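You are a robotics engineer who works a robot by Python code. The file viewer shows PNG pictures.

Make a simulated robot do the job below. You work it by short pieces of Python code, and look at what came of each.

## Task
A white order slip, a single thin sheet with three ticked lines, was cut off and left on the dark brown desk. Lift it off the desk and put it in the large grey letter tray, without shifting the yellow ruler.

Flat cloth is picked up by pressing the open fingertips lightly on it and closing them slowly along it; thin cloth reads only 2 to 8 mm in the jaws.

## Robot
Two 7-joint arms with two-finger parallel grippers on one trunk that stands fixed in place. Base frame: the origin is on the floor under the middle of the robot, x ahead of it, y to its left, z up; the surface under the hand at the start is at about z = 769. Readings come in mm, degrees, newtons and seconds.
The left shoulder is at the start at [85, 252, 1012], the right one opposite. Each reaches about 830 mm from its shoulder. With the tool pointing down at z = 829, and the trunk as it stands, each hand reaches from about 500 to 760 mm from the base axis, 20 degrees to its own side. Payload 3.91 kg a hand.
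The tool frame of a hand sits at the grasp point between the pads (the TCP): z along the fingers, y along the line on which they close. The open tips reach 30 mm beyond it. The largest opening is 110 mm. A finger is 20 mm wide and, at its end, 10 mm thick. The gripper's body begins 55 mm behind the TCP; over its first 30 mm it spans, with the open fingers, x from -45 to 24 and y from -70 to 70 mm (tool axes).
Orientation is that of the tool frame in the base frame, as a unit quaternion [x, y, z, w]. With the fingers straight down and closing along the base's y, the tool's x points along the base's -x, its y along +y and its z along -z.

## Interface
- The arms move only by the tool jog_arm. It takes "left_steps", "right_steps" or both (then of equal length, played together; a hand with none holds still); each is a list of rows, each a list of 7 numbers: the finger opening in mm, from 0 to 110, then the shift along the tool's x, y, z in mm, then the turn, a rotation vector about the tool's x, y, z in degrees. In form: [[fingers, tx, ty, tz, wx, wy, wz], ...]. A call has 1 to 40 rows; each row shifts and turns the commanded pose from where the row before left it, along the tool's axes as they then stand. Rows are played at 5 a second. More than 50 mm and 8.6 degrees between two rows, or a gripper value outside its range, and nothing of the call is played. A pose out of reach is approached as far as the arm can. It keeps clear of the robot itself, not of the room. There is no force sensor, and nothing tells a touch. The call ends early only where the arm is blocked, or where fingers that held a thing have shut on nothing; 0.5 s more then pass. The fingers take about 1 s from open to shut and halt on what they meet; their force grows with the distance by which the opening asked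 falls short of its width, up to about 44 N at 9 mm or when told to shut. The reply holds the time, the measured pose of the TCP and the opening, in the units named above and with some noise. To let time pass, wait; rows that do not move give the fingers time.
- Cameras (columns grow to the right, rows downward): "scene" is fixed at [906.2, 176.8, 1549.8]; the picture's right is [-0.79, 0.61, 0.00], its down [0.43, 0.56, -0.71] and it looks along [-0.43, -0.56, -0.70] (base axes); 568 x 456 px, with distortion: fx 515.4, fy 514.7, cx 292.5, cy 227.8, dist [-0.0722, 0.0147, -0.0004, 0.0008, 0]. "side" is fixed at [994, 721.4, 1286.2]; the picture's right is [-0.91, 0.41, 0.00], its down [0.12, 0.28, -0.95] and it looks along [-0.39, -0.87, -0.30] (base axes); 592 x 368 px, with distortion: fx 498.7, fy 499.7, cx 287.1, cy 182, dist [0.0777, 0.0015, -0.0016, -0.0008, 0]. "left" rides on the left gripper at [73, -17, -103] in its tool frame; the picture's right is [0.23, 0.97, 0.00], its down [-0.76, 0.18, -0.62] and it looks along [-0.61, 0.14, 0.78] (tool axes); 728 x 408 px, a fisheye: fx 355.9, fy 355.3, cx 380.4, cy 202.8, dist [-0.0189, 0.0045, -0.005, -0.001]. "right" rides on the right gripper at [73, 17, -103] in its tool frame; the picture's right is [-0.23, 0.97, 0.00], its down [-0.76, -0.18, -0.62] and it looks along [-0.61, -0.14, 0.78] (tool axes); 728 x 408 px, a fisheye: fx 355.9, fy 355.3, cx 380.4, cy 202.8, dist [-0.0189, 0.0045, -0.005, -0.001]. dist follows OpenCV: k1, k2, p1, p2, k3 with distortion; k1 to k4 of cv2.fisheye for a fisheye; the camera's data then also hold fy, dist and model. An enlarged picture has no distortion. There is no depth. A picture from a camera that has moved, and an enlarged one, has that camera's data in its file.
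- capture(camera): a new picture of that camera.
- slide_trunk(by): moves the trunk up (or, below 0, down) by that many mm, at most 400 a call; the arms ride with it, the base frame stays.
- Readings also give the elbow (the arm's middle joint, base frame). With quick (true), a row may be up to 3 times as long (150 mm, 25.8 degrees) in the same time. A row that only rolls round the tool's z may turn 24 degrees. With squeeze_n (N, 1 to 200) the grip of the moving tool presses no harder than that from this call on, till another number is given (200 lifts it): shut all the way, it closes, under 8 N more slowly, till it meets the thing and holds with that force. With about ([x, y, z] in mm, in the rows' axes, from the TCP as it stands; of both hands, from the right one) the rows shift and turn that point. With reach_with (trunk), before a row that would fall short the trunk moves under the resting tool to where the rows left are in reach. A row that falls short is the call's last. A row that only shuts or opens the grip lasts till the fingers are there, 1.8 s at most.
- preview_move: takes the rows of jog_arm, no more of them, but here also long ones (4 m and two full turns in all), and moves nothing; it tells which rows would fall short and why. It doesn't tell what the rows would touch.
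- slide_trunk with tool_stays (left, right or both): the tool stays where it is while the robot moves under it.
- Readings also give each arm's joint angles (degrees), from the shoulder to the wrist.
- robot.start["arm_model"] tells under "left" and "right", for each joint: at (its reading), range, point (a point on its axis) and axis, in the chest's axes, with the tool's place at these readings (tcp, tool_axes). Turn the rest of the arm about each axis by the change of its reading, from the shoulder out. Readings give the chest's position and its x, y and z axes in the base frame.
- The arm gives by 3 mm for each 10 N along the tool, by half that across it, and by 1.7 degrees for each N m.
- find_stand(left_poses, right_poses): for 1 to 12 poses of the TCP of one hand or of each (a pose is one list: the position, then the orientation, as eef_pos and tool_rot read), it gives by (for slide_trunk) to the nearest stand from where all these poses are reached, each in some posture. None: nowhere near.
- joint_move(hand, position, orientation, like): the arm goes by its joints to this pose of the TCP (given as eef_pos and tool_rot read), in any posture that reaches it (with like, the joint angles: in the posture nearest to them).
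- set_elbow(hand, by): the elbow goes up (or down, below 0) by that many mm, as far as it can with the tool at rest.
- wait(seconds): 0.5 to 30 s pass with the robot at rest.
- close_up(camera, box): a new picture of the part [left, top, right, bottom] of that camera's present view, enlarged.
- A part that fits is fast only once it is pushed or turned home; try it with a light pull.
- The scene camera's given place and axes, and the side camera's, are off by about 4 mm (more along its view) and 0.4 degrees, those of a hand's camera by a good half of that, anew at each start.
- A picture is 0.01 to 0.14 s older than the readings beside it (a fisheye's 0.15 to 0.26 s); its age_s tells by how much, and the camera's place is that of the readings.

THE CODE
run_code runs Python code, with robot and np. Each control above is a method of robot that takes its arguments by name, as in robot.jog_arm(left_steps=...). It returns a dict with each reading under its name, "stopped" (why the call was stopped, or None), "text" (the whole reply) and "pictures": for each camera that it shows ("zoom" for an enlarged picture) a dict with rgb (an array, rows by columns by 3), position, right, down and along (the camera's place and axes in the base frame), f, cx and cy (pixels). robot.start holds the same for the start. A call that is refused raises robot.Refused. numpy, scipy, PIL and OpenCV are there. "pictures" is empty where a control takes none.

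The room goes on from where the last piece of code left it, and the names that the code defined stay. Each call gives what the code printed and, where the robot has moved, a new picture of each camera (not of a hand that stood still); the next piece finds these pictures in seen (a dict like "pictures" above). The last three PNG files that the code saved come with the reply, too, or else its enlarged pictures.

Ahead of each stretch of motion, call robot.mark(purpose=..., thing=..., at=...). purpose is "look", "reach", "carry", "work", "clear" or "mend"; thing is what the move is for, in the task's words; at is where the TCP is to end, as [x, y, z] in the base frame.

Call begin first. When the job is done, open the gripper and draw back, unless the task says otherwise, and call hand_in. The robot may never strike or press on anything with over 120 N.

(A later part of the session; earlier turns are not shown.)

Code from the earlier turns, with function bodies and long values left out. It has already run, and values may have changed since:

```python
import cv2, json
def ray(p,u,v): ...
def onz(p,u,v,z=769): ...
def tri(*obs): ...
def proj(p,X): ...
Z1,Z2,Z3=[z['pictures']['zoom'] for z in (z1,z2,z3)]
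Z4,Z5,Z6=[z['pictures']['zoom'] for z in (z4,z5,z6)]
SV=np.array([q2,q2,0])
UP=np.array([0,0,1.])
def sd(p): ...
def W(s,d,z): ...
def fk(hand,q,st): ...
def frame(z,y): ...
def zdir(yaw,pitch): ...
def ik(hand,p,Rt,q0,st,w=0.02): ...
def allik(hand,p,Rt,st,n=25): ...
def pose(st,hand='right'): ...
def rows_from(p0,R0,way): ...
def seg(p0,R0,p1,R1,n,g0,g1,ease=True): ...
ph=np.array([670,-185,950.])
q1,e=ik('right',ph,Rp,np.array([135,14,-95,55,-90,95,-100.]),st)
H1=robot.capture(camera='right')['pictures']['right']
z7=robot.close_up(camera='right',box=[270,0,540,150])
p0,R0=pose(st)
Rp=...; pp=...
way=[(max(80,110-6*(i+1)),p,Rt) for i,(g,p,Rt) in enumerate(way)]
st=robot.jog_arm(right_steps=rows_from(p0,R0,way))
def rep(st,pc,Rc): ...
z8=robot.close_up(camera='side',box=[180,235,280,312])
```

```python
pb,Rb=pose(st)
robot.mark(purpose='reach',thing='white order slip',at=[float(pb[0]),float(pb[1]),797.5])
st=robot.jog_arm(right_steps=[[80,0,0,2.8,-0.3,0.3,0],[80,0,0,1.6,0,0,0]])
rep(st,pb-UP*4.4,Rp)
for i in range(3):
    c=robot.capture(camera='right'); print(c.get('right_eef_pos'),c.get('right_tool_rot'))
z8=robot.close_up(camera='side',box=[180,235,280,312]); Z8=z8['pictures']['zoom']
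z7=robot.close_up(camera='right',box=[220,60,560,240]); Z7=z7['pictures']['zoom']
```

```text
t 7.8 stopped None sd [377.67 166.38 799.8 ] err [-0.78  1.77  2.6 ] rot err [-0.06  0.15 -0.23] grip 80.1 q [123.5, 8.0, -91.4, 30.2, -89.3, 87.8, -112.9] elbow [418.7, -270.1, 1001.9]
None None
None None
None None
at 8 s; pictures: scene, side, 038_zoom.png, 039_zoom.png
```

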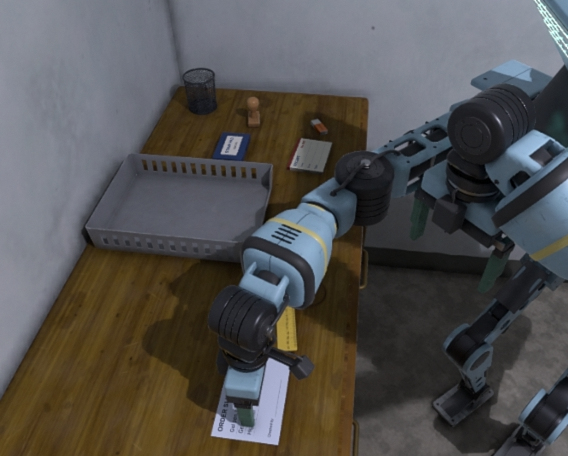

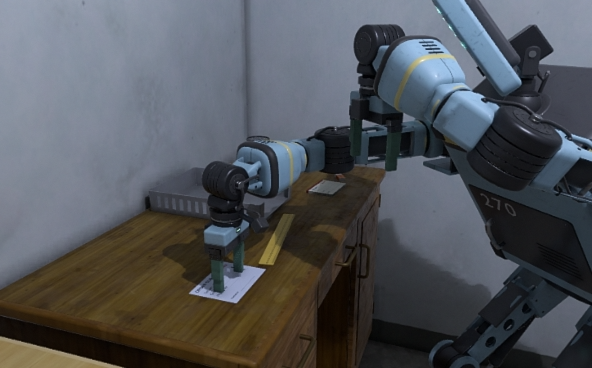

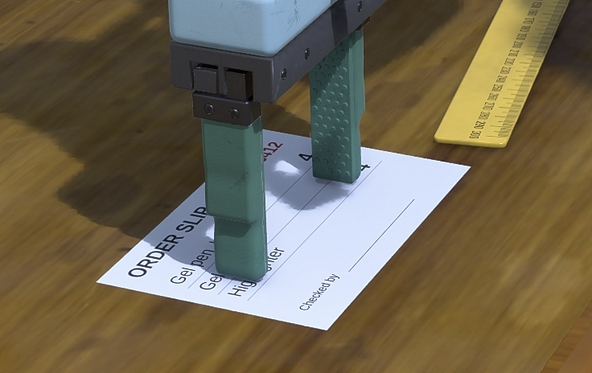

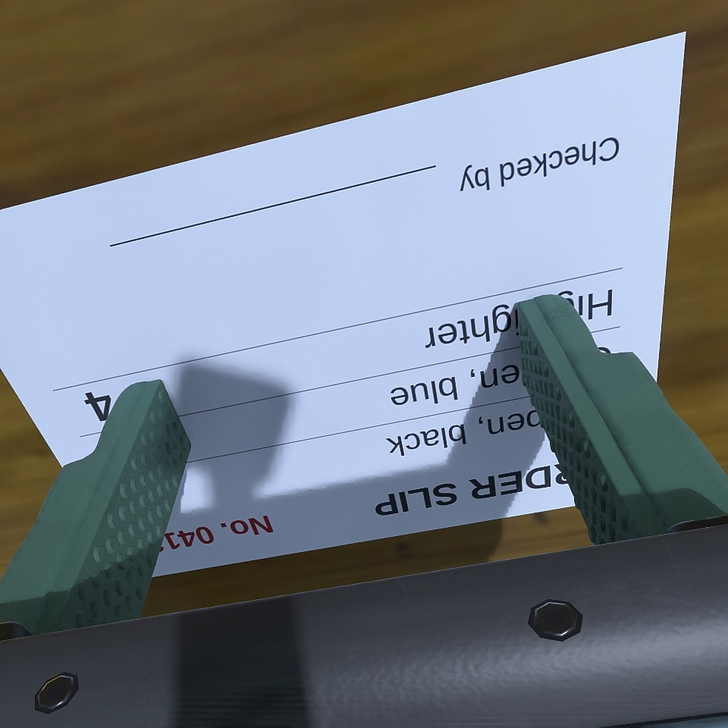

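```python
pb,Rb=pose(st)
robot.mark(purpose='work',thing='white order slip',at=[float(x) for x in pb])
st=robot.jog_arm(right_steps=[[g,0,0,0,0,0,0] for g in (76,72,68,64,60,56)])
rep(st,pb,Rp)
z8=robot.close_up(camera='side',box=[180,235,280,312]); Z8=z8['pictures']['zoom']
z7=robot.close_up(camera='right',box=[170,20,580,260]); Z7=z7['pictures']['zoom']
```

```text
t 15.0 stopped None sd [377.88 166.59 799.8 ] err [0.21 0.21 0.  ] rot err [ 0.06 -0.15 -0.08] grip 56.1 q [123.5, 8.0, -91.5, 30.5, -89.5, 87.7, -112.6] elbow [418.7, -270.1, 1001.9]
at 15 s; pictures: scene, right, side, 042_zoom.png, 043_zoom.png
```

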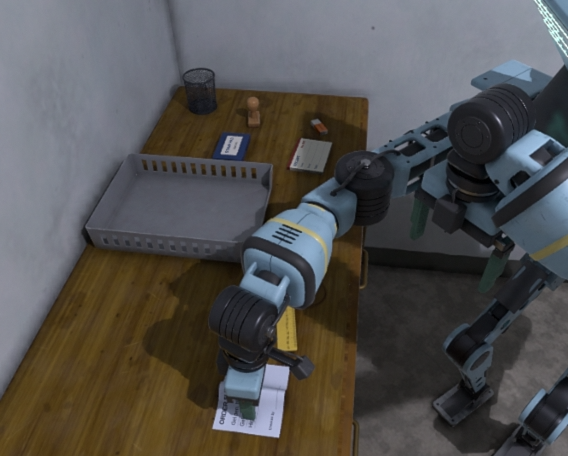

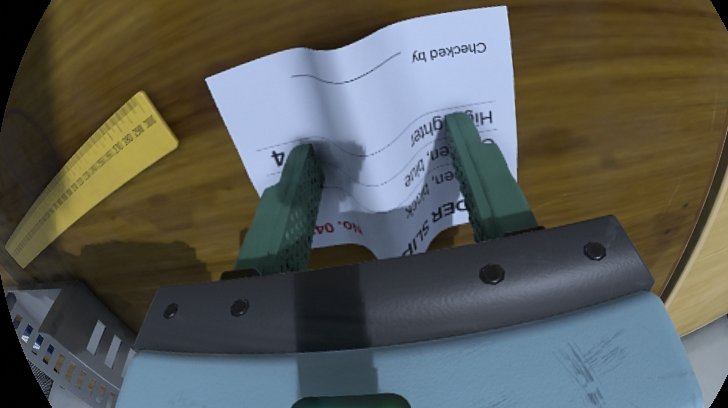

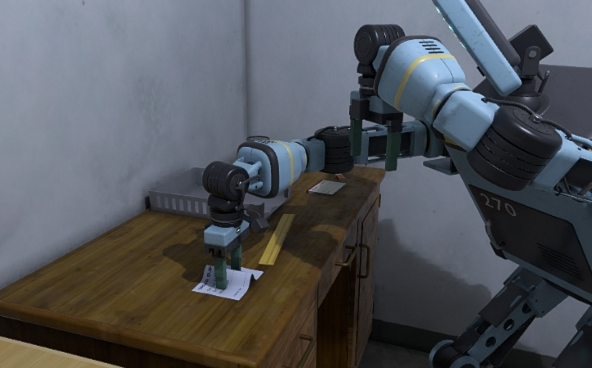

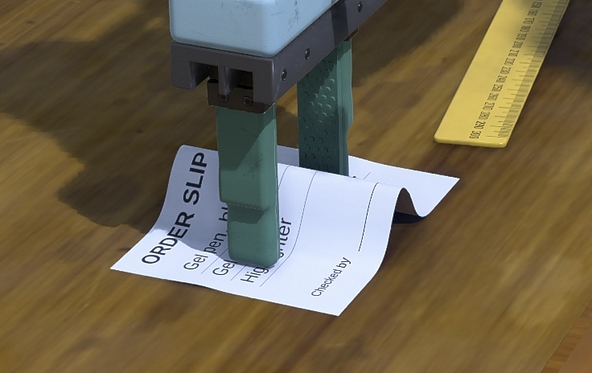

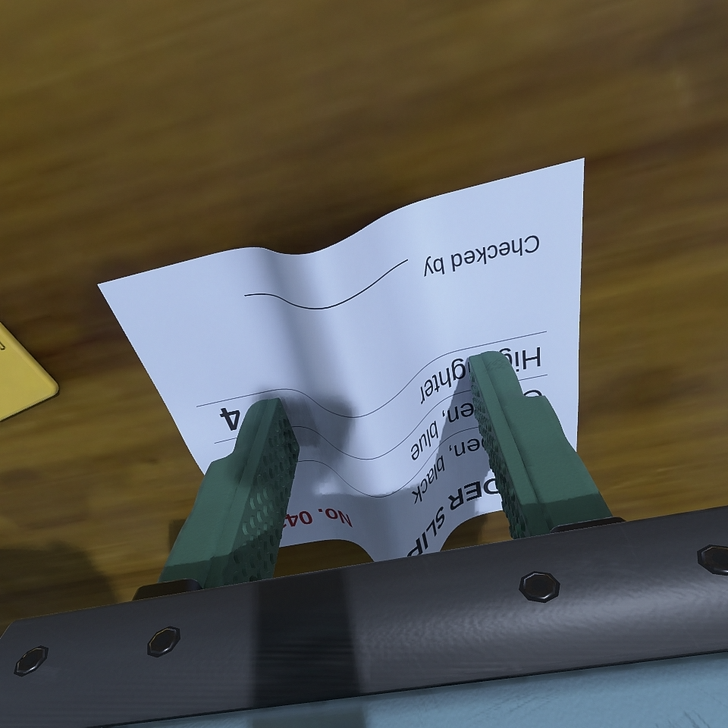

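```python
robot.mark(purpose='work',thing='white order slip',at=[float(x) for x in pb])
st=robot.jog_arm(right_steps=[[g,0,0,0,0,0,0] for g in (51,46,41,36,31,26,21,16,12,8,4,0)],squeeze_n=15)
rep(st,pb,Rp)
z8=robot.close_up(camera='side',box=[180,235,280,312]); Z8=z8['pictures']['zoom']
z7=robot.close_up(camera='right',box=[170,20,580,260]); Z7=z7['pictures']['zoom']
z9=robot.close_up(camera='side',box=[140,140,310,245]); Z9=z9['pictures']['zoom']
```

```text
t 21.4 stopped None sd [377.6  165.32 799.8 ] err [-0.07 -1.06  0.  ] rot err [-0.19 -0.17 -0.08] grip 1.9 q [123.5, 8.1, -91.4, 30.5, -89.5, 87.5, -112.7] elbow [418.7, -270.1, 1001.9]
at 21 s; pictures: scene, right, side, 046_zoom.png, 047_zoom.png, 048_zoom.png
```

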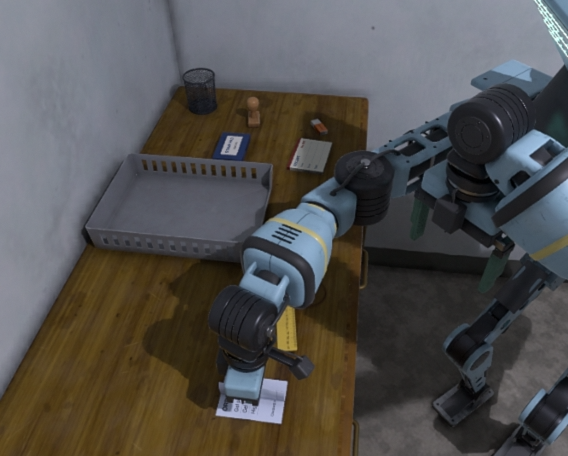

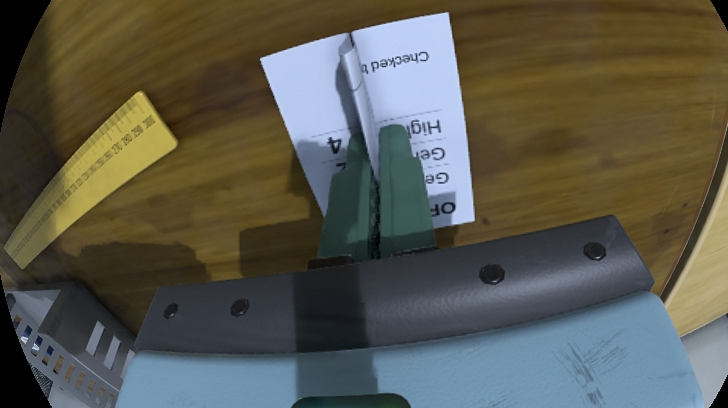

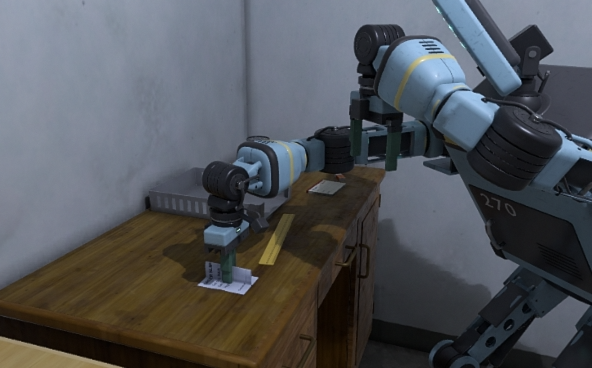

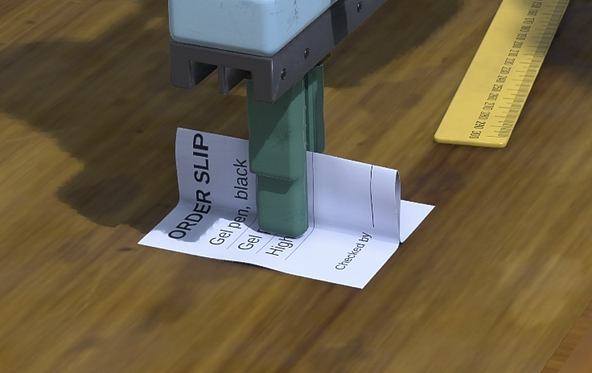

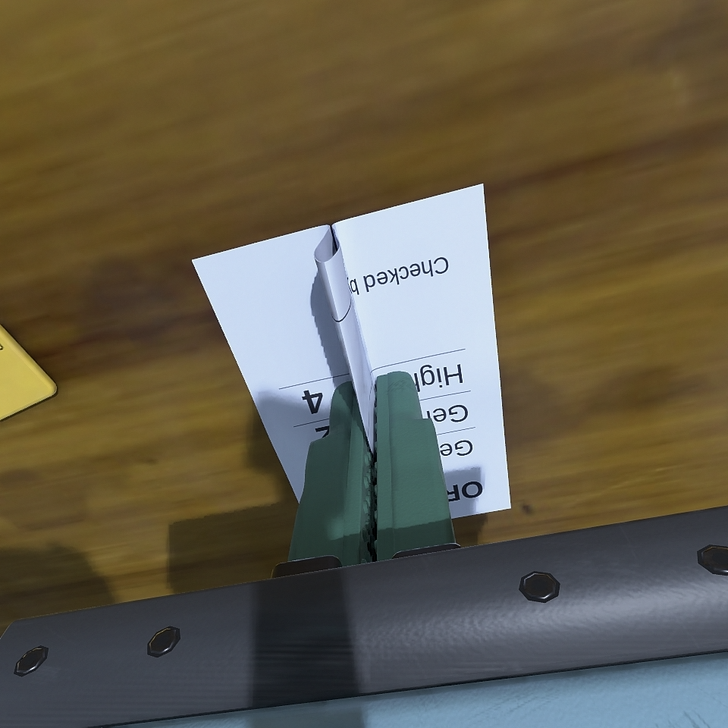

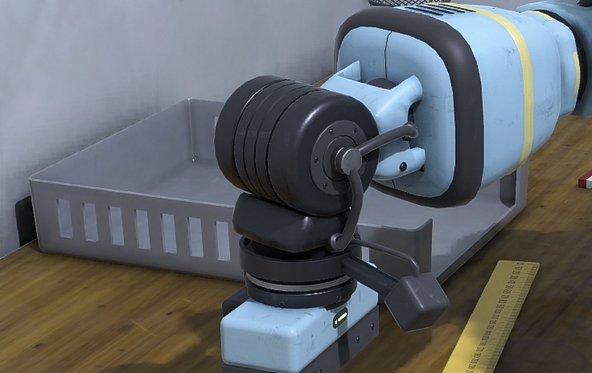

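```python
print('tray top',sd(tri((Z3,40,255),(Z9,29,177))[0]),'bottom',sd(tri((Z3,66,303),(Z9,41,249))[0]))
p0,R0=pose(st)
pl=W(362,166,890)
pt=W(-29,370,806)
robot.mark(purpose='carry',thing='white order slip',at=[float(x) for x in pt])
way=seg(p0,R0,pl,Rp,7,0,0)
way=[(0,W(sd(p0)[0]+(362-sd(p0)[0])*((p[2]-p0[2])/(890-p0[2]))**2,166,p[2]),Rt) for g,p,Rt in way]
rest=seg(pl,Rp,W(200,230,935),Rp,6,0,0,False)+seg(W(200,230,935),Rp,W(-29,370,920),Rp,8,0,0,False)+seg(W(-29,370,920),Rp,pt,Rp,4,0,0,False)
t=robot.preview_move(right_steps=rows_from(p0,R0,way+rest))['text']; print(t)
if t.startswith('every'):
    st=robot.jog_arm(right_steps=rows_from(p0,R0,way))
    rep(st,pl,Rp)
    z8=robot.close_up(camera='side',box=[170,180,300,300]); Z8=z8['pictures']['zoom']
```

```text
tray top [112.2 548.1 844.6] bottom [109.2 544.5 782.8]
every row is in reach
t 23.1 stopped None sd [362.68 168.08 889.8 ] err [ 0.68  2.08 -0.2 ] rot err [ 0.24  0.27 -0.08] grip 1.9 q [131.2, 12.0, -89.7, 36.5, -87.6, 96.0, -110.5] elbow [411.8, -294.3, 1047.1]
at 23 s; pictures: scene, right, side, 052_zoom.png
```

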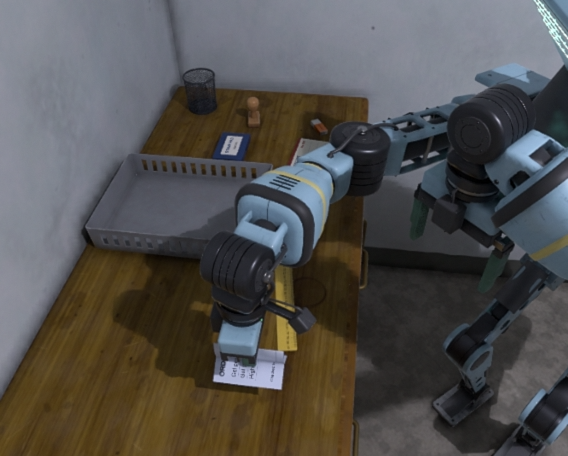

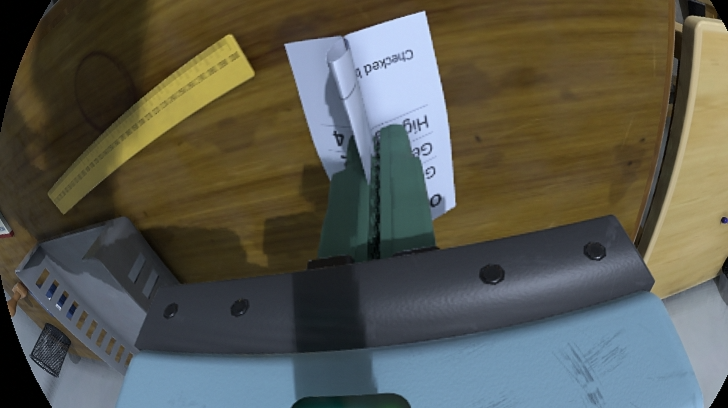

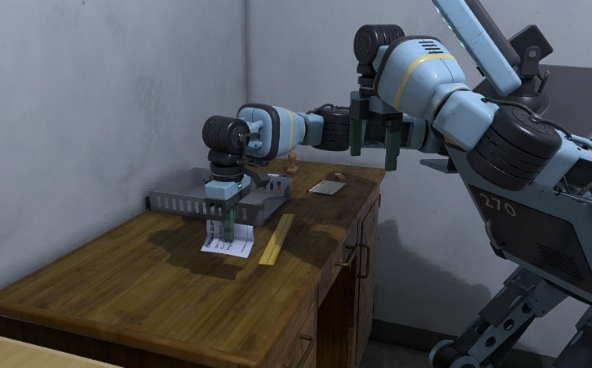

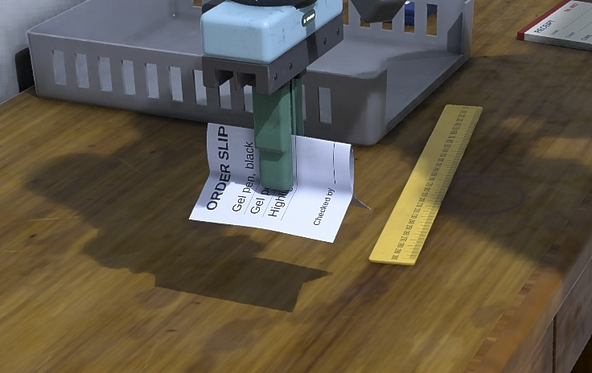

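```python
p0,R0=pose(st)
C=np.array([sd(p0),[260,200,945],[-29,372,1000],[-29,372,842]])
tt=np.linspace(0,1,400)[:,None]
B=(1-tt)**3*C[0]+3*(1-tt)**2*tt*C[1]+3*(1-tt)*tt**2*C[2]+tt**3*C[3]
L=np.r_[0,np.cumsum(np.linalg.norm(np.diff(B,axis=0),axis=1))]
n=20;u=np.arange(1,n+1)/n;u=u*u*(3-2*u)
P=np.stack([np.interp(u*L[-1],L,B[:,k]) for k in range(3)],1)
low=B[(B[:,0]>45)&(B[:,0]<150),2].min(); print('lowest over wall',low)
rows=rows_from(p0,R0,[(0,W(*p),Rp) for p in P])
t=robot.preview_move(right_steps=rows)['text']; print(t)
if t.startswith('every') and low>915:
    robot.mark(purpose='carry',thing='white order slip',at=[float(x) for x in W(-29,372,806)])
    st=robot.jog_arm(right_steps=rows); rep(st,W(*P[-1]),Rp)
    z8=robot.close_up(camera='scene',box=[70,110,310,300]); Z8=z8['pictures']['zoom']
```

```text
lowest over wall 935.6461190570412
every row is in reach
t 27.6 stopped None sd [-29.91 370.31 838.3 ] err [-0.91 -1.69 -3.7 ] rot err [-0.19 -0.17 -0.08] grip 1.9 q [129.0, 61.0, -93.4, 50.7, -88.4, 90.9, -145.5] elbow [273.4, -531.0, 1023.7]
at 28 s; pictures: scene, right, side, 056_zoom.png
```

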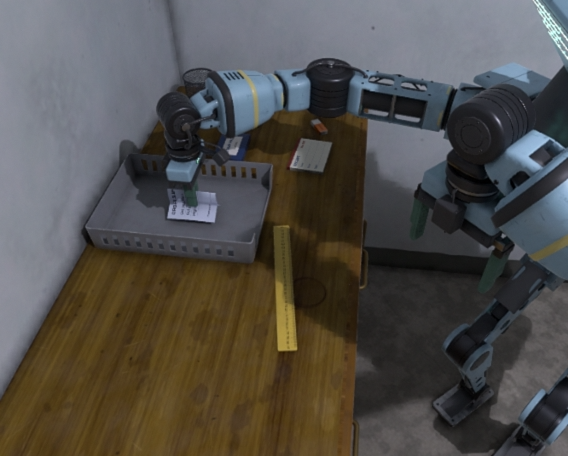

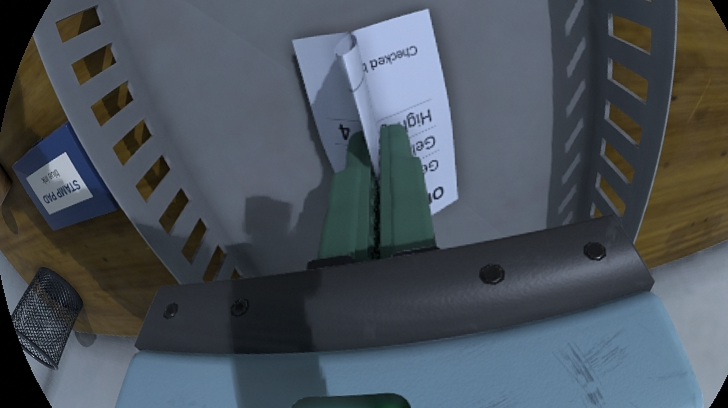

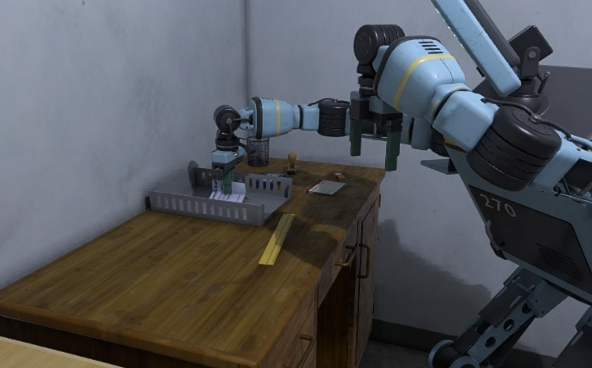

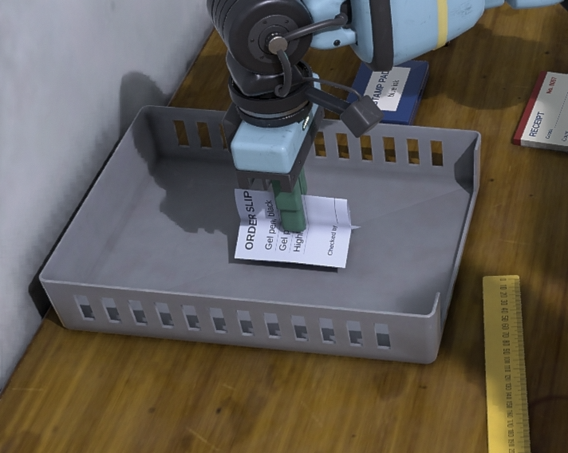

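```python
p0,R0=pose(st)
robot.mark(purpose='carry',thing='white order slip',at=[float(x) for x in p0-UP*25])
rows=[[0,0,0,dz,0,0,0] for dz in (7,9,6,3)]+[[g,0,0,0,0,0,0] for g in (13,22,32,44,58,74,90)]
st=robot.jog_arm(right_steps=rows); rep(st,p0-UP*25,Rp)
z8=robot.close_up(camera='scene',box=[120,150,260,260]); Z8=z8['pictures']['zoom']
```

```text
t 30.8 stopped None sd [-29.49 371.73 812.7 ] err [ 0.42  1.41 -0.6 ] rot err [-0.19 -0.17 -0.08] grip 89.8 q [126.0, 60.9, -93.3, 50.5, -87.9, 88.0, -145.5] elbow [275.3, -529.4, 1010.0]
at 31 s; pictures: scene, right, side, 059_zoom.png
```

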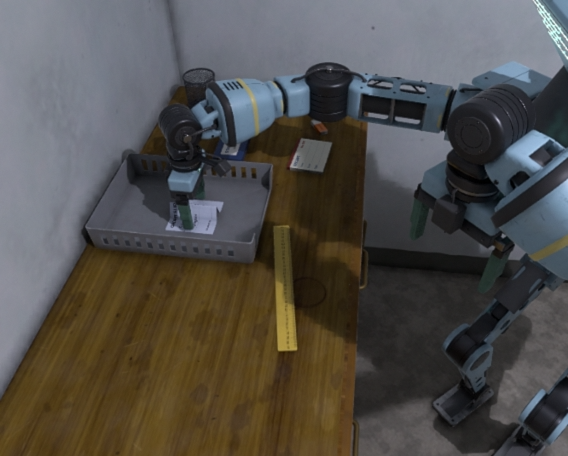

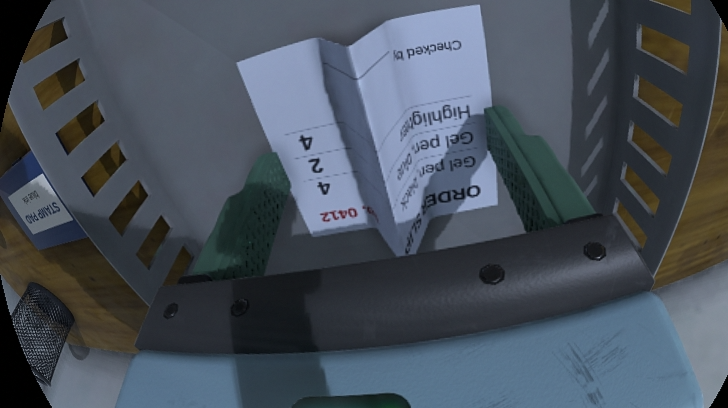

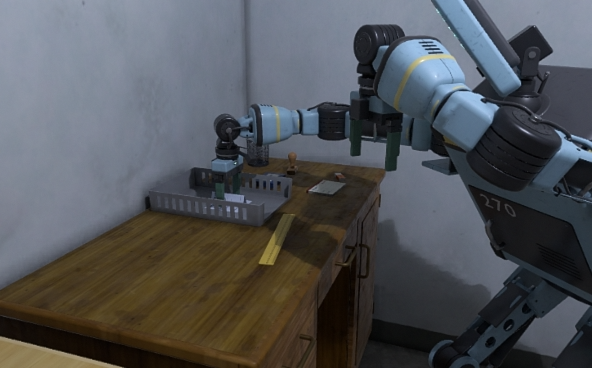

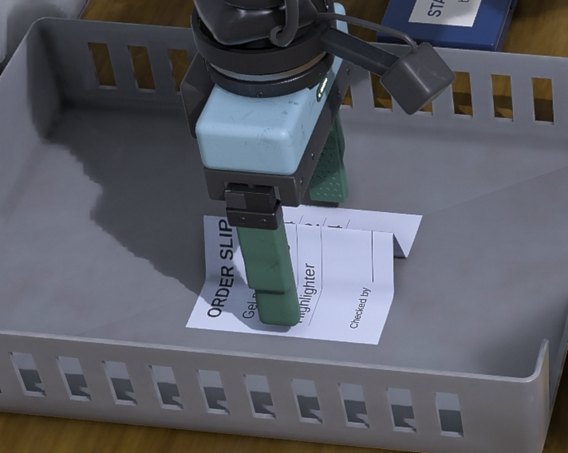

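```python
H2=robot.capture(camera='right')['pictures']['right']
for n,i in dict(B=(237,62),b1=(317,38),b2=(386,19),C=(480,5),A=(312,237)).items(): print(n,sd(onz(H2,*i,z=773)))
print('C tri',sd(tri((H2,480,5),(Z8,378,344))[0]),'B tri',sd(tri((H2,237,62),(Z8,422,215))[0]),'ridge',sd(tri((H2,348,46),(Z8,392,232))[0]))
for z in (771,773,775,777): print(z,np.linalg.norm(onz(H2,237,62,z)-onz(H2,312,237,z)))
z7=robot.close_up(camera='right',box=[190,0,560,270]); Z7=z7['pictures']['zoom']
z9=robot.close_up(camera='side',box=[185,160,285,225]); Z9=z9['pictures']['zoom']
```

```text
B [-79.3 319.9 773. ]
b1 [-42.5 320.7 773. ]
b2 [-13.8 319.9 773. ]
C [ 24.4 320.5 773. ]
A [-80.3 424.9 773. ]
C tri [ 24.7 318.2 769.4] B tri [-84.6 319.1 763.1] ridge [-27.6 318.9 802.2]
771 106.48538478044648
773 105.02367737096883
775 103.56196996149109
777 102.10026255201343
at 31 s; pictures: 062_zoom.png, 063_zoom.png
```

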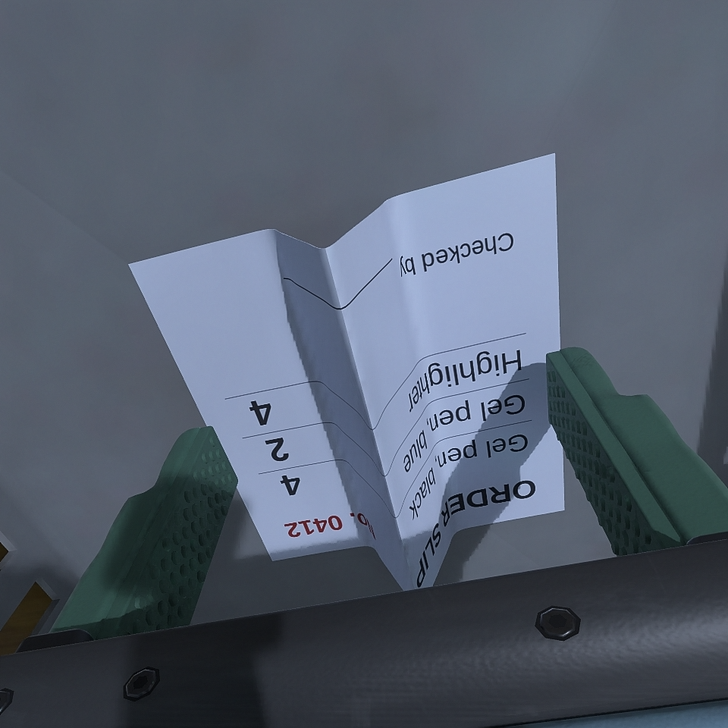

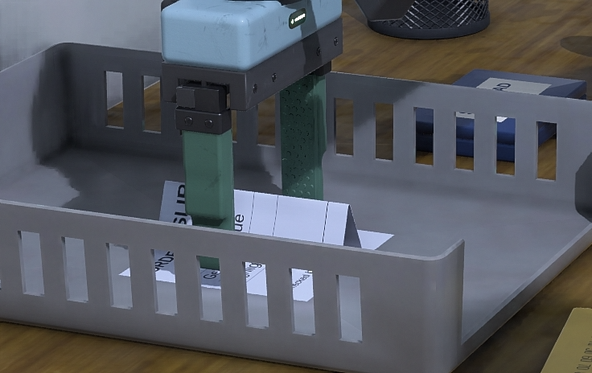

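```python
p0,R0=pose(st)
pm=p0-UP*11.5+SV*1.5
robot.mark(purpose='mend',thing='white order slip',at=[float(x) for x in pm])
st=robot.jog_arm(right_steps=[[70,0,0.8,1,0,0,0],[52,0,0.7,2,0,0,0],[52,0,0,3,0,0,0],[52,0,0,3.5,0,0,0],[52,0,0,2,0,0,0]])
rep(st,pm,Rp)
give=pose(st)[0][2]-pm[2]
if 1.0<give<4.5 and not st['stopped']:
    st=robot.jog_arm(right_steps=[[g,0,0,0,0,0,0] for g in (58,65,72,79,85,89,93,97)])
    rep(st,pm,Rp)
z7=robot.close_up(camera='right',box=[170,0,580,270]); Z7=z7['pictures']['zoom']
z8=robot.close_up(camera='scene',box=[120,150,260,260]); Z8=z8['pictures']['zoom']
```

```text
t 32.3 stopped None sd [-28.28 370.38 802.8 ] err [-0.3  -1.34  1.6 ] rot err [-0.04 -0.11  0.03] grip 69.1 q [124.9, 60.7, -93.3, 50.5, -87.9, 87.0, -145.3] elbow [276.6, -529.6, 1010.2]
t 49.0 stopped None sd [-27.65 370.31 802.8 ] err [ 0.34 -1.41  1.6 ] rot err [-0.    0.   -0.08] grip 97.1 q [124.9, 60.6, -93.3, 50.4, -87.9, 87.1, -145.4] elbow [274.3, -529.7, 1006.7]
at 49 s; pictures: scene, right, side, 066_zoom.png, 067_zoom.png
```

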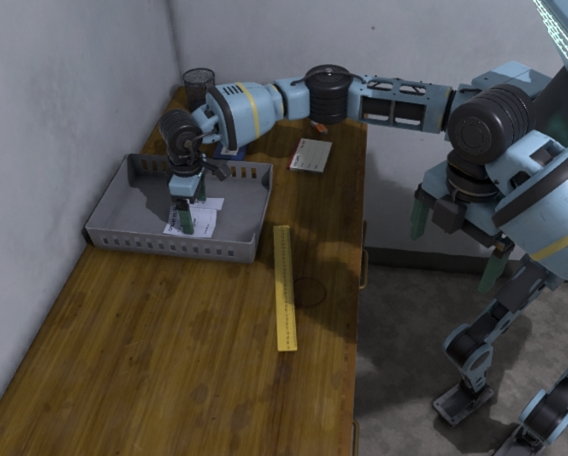

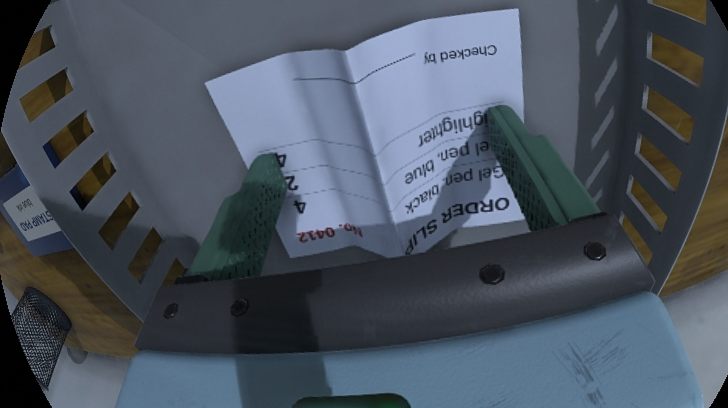

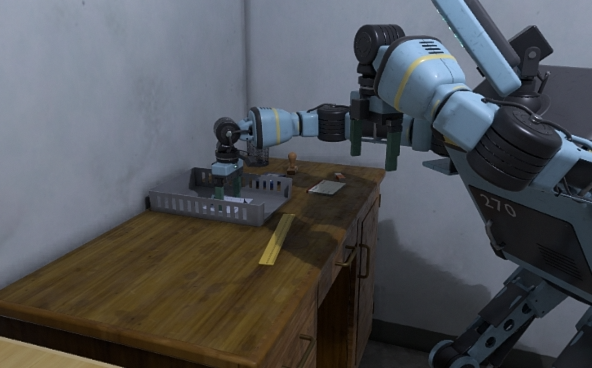

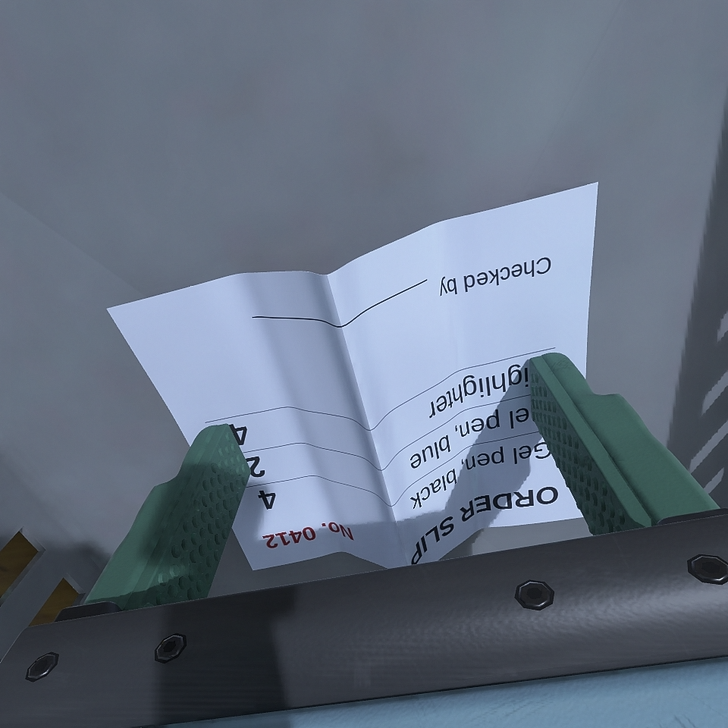

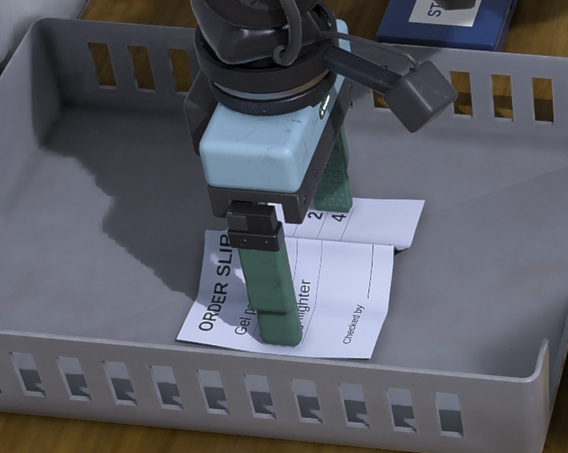

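```python
print('span',np.linalg.norm(onz(Z7,107,309,772.5)-onz(Z7,598,182,772.5)))
p0,R0=pose(st)
robot.mark(purpose='mend',thing='white order slip',at=[float(x) for x in p0])
st=robot.jog_arm(right_steps=[[g,0,0,0,0,0,0] for g in (102,106,110)],squeeze_n=200); rep(st,p0,Rp)
z7=robot.close_up(camera='right',box=[150,0,600,280]); Z7=z7['pictures']['zoom']
p0,R0=pose(st)
s0=sd(p0)
C=np.array([s0,s0+[0,0,80],s0+[0,-20,150],s0+[0,-90,175]])
n=9;u=np.arange(1,n+1)/n;tt=(u*u*(3-2*u))[:,None]
P=(1-tt)**3*C[0]+3*(1-tt)**2*tt*C[1]+3*(1-tt)*tt**2*C[2]+tt**3*C[3]
rows=rows_from(p0,R0,[(110,W(*p),Rp) for p in P])
t=robot.preview_move(right_steps=rows)['text']; print(t)
if t.startswith('every'):
    robot.mark(purpose='clear',thing='white order slip',at=[float(x) for x in W(*P[-1])])
    st=robot.jog_arm(right_steps=rows); rep(st,W(*P[-1]),Rp)
z8=robot.close_up(camera='scene',box=[70,120,310,310]); Z8=z8['pictures']['zoom']
z9=robot.close_up(camera='side',box=[160,200,400,350]); Z9=z9['pictures']['zoom']
```

```text
span 130.85726243808153
t 50.0 stopped None sd [-27.29 369.53 803.8 ] err [ 0.35 -0.78  1.  ] rot err [ 0.06 -0.15 -0.08] grip 109.6 q [124.9, 60.7, -93.2, 50.6, -88.0, 87.0, -145.2] elbow [274.3, -529.7, 1006.7]
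every row is in reach
t 52.3 stopped None sd [-29.49 281.92 977.8 ] err [-2.19  2.39 -1.  ] rot err [-0.06  0.15  0.39] grip 109.6 q [144.9, 70.0, -89.3, 76.4, -87.7, 110.4, -127.8] elbow [220.6, -554.7, 1059.8]
at 52 s; pictures: scene, right, side, 070_zoom.png, 073_zoom.png, 074_zoom.png
```

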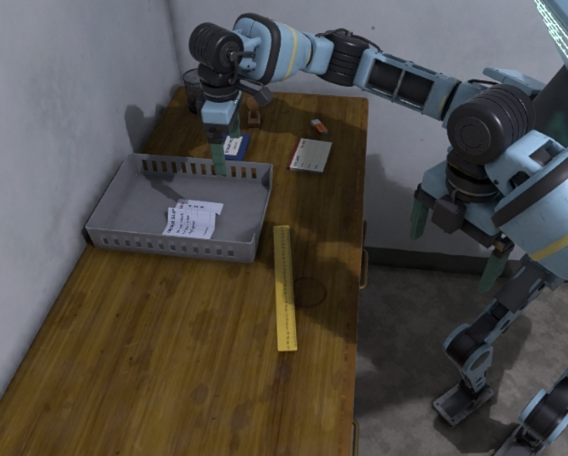

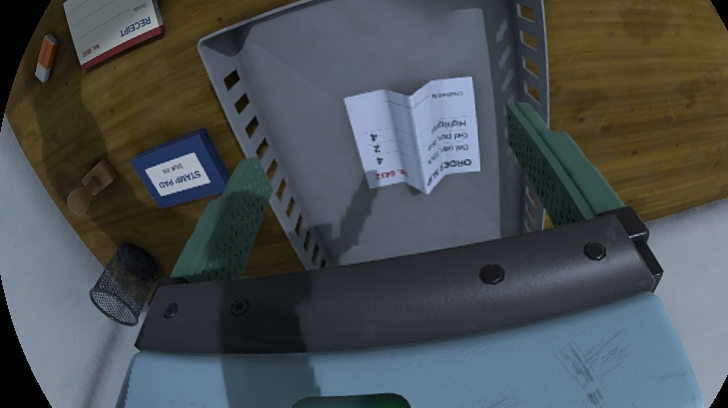

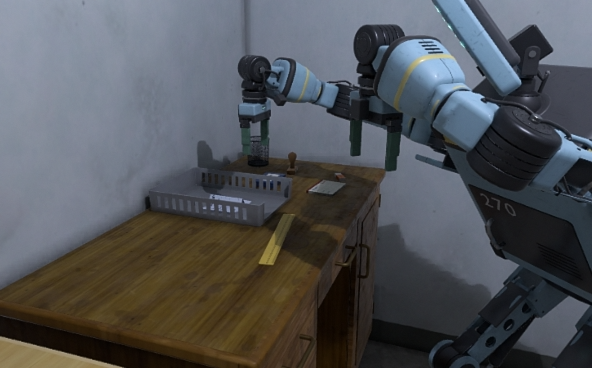

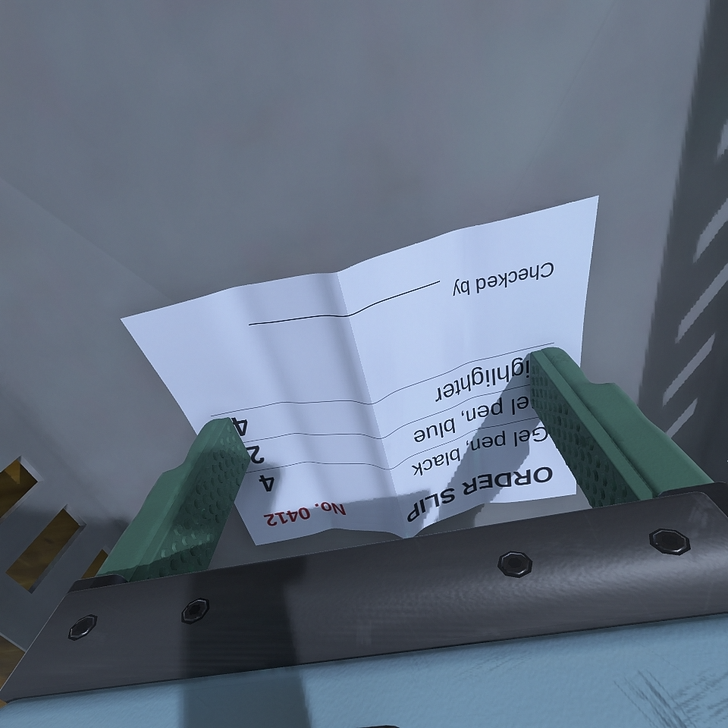

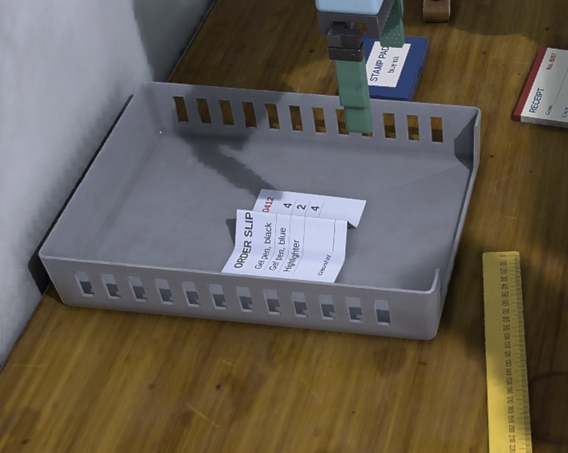

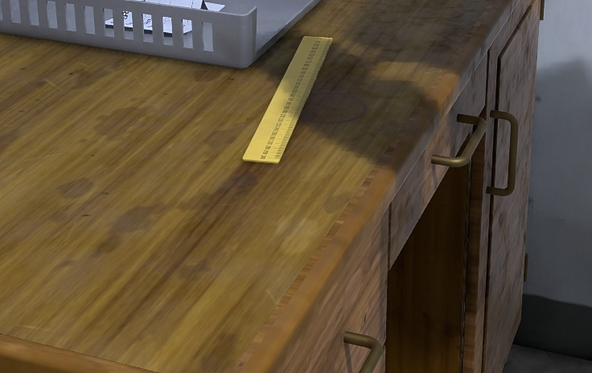

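```python
H3=robot.capture(camera='right')['pictures']['right']
cs=[onz(H3,*i,z=773) for i in [(344,97),(472,77),(480,171),(370,188)]]
print([sd(c) for c in cs],np.linalg.norm(cs[0]-cs[1]))
def ymask(Z):
    h=cv2.cvtColor(Z['rgb'].astype(np.uint8),cv2.COLOR_RGB2HSV)[125:170,230:300]
    m=(h[...,2]>140)&(h[...,1]>110); yy,xx=np.nonzero(m); return xx.mean(),yy.mean(),m.sum()
print('ruler end px, start and now',ymask(Z2),ymask(Z9))
```

```text
[array([-72.5, 317.3, 773. ]), array([ 46.5, 323. , 773. ]), array([ 44. , 428.7, 773. ]), array([-75. , 423.8, 773. ])] 119.07191179130227
ruler end px, start and now (np.float64(38.29873980726464), np.float64(17.80355819125278), np.int64(1349)) (np.float64(38.201166180758015), np.float64(18.005830903790088), np.int64(1372))
at 52 s; pictures: none, as the robot has not moved
```

Request:
hand_in()

```text
Handed in.
```

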